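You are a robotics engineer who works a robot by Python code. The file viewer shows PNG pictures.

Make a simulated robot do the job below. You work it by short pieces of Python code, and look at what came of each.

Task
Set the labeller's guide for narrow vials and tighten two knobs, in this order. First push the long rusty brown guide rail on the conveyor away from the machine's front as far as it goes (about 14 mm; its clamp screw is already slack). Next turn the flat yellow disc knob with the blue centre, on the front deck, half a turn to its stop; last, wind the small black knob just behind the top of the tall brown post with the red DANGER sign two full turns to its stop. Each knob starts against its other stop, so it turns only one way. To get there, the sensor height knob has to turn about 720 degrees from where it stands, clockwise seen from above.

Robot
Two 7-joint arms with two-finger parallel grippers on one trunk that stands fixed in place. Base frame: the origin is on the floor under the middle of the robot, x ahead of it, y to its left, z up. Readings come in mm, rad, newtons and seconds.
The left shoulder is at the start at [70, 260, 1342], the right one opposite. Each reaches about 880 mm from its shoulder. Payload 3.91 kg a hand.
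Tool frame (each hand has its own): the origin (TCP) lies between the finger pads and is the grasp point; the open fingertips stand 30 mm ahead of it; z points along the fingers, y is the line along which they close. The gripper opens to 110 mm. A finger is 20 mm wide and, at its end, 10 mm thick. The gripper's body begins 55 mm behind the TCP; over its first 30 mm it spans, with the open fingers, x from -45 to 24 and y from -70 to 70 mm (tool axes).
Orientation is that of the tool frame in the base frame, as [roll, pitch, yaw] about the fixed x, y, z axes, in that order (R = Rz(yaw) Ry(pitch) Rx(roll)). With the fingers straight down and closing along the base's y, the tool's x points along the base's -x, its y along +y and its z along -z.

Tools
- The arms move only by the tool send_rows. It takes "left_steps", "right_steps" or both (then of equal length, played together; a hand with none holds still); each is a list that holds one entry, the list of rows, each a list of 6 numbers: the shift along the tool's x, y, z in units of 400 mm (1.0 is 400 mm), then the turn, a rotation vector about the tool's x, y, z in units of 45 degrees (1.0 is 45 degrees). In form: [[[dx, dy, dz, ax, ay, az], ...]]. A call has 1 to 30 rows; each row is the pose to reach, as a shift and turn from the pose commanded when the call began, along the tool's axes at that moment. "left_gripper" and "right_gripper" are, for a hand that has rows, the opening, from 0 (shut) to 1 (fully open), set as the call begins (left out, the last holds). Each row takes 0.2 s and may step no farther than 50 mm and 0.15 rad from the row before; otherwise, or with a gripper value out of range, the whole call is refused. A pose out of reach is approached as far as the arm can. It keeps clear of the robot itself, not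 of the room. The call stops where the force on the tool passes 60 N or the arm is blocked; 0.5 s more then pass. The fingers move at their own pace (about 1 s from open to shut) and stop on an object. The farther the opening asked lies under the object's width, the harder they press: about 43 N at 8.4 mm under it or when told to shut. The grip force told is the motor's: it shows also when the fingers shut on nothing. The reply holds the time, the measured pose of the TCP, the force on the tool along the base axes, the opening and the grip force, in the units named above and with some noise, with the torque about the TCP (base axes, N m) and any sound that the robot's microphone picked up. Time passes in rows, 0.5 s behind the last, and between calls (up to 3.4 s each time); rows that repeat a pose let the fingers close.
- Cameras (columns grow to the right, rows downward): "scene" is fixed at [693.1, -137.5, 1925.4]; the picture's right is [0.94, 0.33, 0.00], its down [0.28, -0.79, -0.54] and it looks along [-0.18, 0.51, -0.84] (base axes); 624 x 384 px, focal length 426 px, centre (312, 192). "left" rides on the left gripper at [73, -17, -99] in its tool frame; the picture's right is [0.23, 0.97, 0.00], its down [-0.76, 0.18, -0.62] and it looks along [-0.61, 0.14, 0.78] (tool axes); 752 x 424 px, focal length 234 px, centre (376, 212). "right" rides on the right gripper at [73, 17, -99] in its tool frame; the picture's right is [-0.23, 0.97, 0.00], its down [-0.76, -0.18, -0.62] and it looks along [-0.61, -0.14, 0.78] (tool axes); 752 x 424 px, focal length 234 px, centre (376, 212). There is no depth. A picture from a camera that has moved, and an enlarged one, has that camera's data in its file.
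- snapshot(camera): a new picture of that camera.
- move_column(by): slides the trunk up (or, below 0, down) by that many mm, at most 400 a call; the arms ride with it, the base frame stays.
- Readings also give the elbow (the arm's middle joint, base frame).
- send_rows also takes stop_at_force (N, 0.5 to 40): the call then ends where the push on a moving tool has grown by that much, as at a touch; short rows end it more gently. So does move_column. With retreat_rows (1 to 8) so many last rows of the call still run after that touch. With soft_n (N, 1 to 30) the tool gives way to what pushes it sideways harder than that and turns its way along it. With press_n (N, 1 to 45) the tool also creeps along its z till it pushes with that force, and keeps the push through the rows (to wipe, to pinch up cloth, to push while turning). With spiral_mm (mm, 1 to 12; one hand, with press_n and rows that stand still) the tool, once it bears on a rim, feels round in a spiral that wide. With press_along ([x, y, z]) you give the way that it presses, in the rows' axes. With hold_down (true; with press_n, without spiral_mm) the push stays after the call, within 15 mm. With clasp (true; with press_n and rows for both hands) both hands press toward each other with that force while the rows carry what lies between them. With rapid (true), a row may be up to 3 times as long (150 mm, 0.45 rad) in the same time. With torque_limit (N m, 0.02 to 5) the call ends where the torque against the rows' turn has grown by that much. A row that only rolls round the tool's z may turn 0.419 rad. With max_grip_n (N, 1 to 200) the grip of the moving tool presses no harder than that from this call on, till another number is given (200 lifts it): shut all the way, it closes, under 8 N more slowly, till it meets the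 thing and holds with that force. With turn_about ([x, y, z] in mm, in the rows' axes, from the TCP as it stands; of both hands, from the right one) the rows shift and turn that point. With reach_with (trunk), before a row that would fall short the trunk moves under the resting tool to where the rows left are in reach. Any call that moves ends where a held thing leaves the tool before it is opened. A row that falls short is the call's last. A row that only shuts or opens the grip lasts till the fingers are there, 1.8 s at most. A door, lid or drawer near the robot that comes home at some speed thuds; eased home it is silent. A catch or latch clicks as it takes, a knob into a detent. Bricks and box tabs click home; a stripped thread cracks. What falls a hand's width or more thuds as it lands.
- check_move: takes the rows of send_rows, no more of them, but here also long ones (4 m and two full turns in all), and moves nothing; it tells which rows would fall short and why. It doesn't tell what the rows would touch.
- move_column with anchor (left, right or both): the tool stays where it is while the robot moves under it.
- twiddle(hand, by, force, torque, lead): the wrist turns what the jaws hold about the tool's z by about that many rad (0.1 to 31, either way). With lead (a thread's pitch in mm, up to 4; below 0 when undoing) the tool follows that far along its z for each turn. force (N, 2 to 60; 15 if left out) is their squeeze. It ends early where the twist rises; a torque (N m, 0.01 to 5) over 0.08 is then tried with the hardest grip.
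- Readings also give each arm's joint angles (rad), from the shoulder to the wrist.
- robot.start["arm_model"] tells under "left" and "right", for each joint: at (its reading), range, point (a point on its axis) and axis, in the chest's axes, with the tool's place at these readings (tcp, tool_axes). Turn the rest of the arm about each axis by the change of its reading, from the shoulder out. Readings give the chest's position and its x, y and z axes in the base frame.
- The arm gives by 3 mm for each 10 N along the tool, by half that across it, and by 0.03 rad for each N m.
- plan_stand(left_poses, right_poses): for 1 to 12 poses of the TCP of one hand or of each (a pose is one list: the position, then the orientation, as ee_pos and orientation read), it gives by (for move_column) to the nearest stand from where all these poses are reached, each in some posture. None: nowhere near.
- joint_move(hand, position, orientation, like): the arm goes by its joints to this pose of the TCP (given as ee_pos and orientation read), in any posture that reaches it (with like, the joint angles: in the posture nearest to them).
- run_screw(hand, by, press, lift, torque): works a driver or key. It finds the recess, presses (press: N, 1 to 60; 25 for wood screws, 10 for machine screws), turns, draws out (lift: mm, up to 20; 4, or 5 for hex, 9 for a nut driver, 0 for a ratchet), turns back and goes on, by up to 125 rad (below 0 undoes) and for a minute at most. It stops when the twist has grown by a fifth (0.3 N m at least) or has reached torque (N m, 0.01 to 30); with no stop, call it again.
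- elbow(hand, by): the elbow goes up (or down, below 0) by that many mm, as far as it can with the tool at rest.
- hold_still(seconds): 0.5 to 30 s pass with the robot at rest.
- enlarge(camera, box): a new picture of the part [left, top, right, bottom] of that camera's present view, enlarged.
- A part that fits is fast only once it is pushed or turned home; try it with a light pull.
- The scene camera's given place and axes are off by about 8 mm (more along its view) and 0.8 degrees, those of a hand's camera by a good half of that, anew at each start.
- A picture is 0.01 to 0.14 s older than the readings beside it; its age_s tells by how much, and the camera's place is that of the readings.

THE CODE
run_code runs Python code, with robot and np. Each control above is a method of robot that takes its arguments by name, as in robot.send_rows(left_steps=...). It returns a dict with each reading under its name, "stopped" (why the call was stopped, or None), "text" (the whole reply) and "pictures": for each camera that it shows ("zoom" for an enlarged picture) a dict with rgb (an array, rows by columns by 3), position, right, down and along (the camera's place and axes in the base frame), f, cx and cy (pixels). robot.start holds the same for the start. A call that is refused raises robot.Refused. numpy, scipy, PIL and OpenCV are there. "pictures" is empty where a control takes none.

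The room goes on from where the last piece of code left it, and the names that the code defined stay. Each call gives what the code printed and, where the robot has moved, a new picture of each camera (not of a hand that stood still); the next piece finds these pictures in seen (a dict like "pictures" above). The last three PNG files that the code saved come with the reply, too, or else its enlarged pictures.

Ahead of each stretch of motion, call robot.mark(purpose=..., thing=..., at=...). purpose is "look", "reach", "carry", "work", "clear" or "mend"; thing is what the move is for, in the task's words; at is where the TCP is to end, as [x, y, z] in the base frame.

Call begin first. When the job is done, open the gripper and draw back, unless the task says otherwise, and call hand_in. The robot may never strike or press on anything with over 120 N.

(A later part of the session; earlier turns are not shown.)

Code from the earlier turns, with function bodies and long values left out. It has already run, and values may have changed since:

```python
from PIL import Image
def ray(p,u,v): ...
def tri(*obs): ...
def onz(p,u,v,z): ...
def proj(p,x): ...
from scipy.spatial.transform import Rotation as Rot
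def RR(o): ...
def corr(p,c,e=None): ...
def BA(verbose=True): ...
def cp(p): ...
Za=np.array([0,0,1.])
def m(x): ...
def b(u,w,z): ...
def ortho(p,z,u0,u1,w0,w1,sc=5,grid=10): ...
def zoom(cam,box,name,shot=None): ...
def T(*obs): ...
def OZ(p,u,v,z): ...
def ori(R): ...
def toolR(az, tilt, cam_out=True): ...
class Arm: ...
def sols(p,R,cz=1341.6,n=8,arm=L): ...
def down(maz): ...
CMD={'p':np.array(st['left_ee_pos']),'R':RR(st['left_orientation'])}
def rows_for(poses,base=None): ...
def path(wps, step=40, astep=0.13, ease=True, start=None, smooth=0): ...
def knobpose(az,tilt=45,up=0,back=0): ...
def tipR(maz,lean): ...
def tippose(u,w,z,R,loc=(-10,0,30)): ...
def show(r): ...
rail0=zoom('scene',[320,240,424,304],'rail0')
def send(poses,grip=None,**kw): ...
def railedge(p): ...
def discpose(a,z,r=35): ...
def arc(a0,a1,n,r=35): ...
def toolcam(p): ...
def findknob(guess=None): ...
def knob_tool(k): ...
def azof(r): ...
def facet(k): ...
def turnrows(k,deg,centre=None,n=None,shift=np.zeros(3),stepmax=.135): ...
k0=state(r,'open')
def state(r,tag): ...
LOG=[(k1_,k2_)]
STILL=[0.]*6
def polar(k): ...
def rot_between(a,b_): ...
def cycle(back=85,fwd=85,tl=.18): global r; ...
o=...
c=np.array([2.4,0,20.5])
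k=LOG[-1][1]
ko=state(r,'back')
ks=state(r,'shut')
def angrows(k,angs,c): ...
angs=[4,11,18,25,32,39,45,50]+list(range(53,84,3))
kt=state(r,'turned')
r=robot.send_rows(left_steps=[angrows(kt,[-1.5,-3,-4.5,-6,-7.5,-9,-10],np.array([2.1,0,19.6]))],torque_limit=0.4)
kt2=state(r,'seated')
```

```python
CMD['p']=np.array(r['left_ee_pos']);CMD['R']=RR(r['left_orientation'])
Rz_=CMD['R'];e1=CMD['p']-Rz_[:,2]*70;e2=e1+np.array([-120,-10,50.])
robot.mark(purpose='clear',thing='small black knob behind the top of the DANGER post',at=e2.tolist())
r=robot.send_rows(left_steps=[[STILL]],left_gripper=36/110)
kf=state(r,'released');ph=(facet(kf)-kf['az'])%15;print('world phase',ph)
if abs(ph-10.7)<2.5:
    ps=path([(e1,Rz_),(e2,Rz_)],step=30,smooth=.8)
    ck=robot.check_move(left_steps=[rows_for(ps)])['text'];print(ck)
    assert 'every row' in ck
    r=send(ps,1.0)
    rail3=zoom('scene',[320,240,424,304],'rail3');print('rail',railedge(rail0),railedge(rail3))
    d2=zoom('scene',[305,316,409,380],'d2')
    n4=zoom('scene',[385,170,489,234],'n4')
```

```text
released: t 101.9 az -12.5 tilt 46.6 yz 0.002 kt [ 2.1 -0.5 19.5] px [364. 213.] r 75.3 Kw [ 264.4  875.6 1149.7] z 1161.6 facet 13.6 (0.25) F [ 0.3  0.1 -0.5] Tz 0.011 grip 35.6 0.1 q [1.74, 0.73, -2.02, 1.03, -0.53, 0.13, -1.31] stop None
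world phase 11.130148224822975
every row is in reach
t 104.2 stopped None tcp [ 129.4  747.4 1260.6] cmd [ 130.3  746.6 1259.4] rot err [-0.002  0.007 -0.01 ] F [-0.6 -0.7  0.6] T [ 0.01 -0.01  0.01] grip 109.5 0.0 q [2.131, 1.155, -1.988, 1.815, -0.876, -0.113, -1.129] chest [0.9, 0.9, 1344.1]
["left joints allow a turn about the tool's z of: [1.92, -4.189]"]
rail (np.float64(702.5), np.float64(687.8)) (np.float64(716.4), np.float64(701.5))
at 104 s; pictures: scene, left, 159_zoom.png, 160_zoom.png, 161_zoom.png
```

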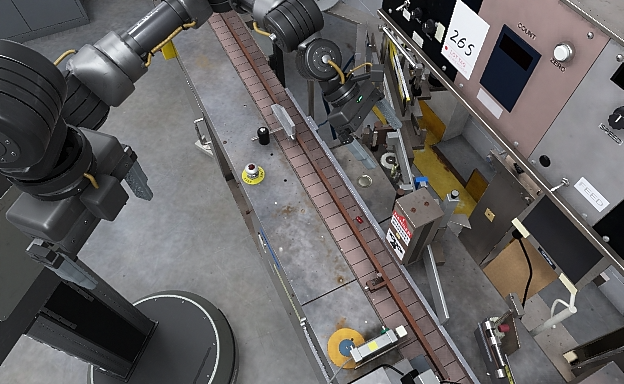

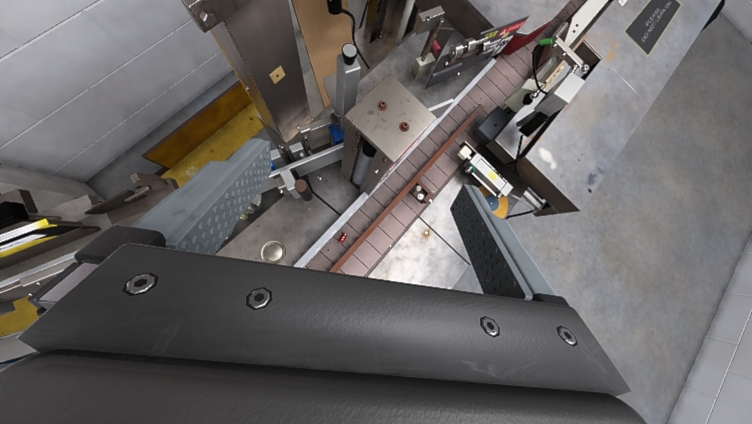

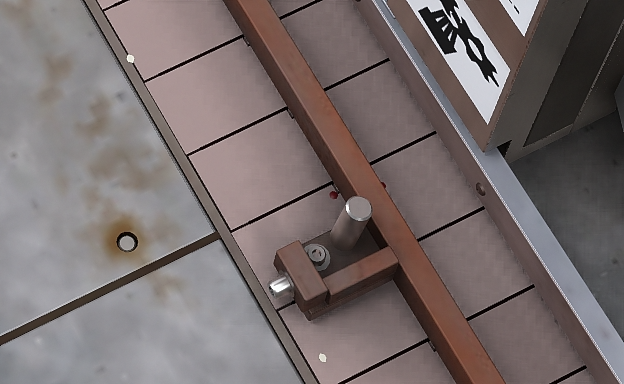

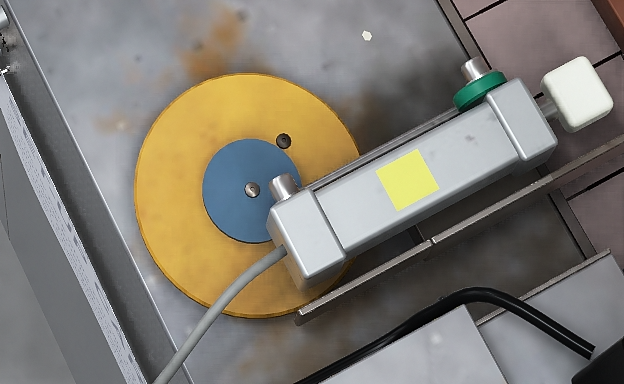

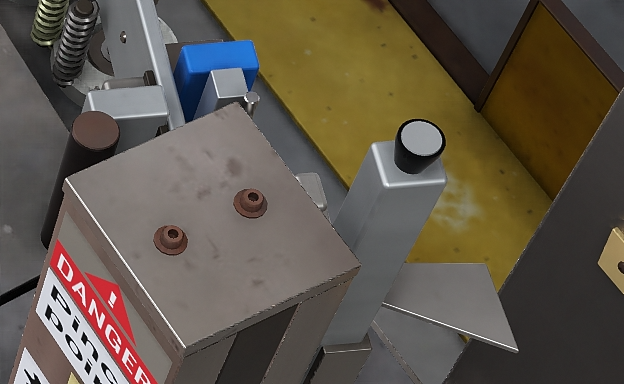

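Request:
hand_in()

```text
Handed in.
```

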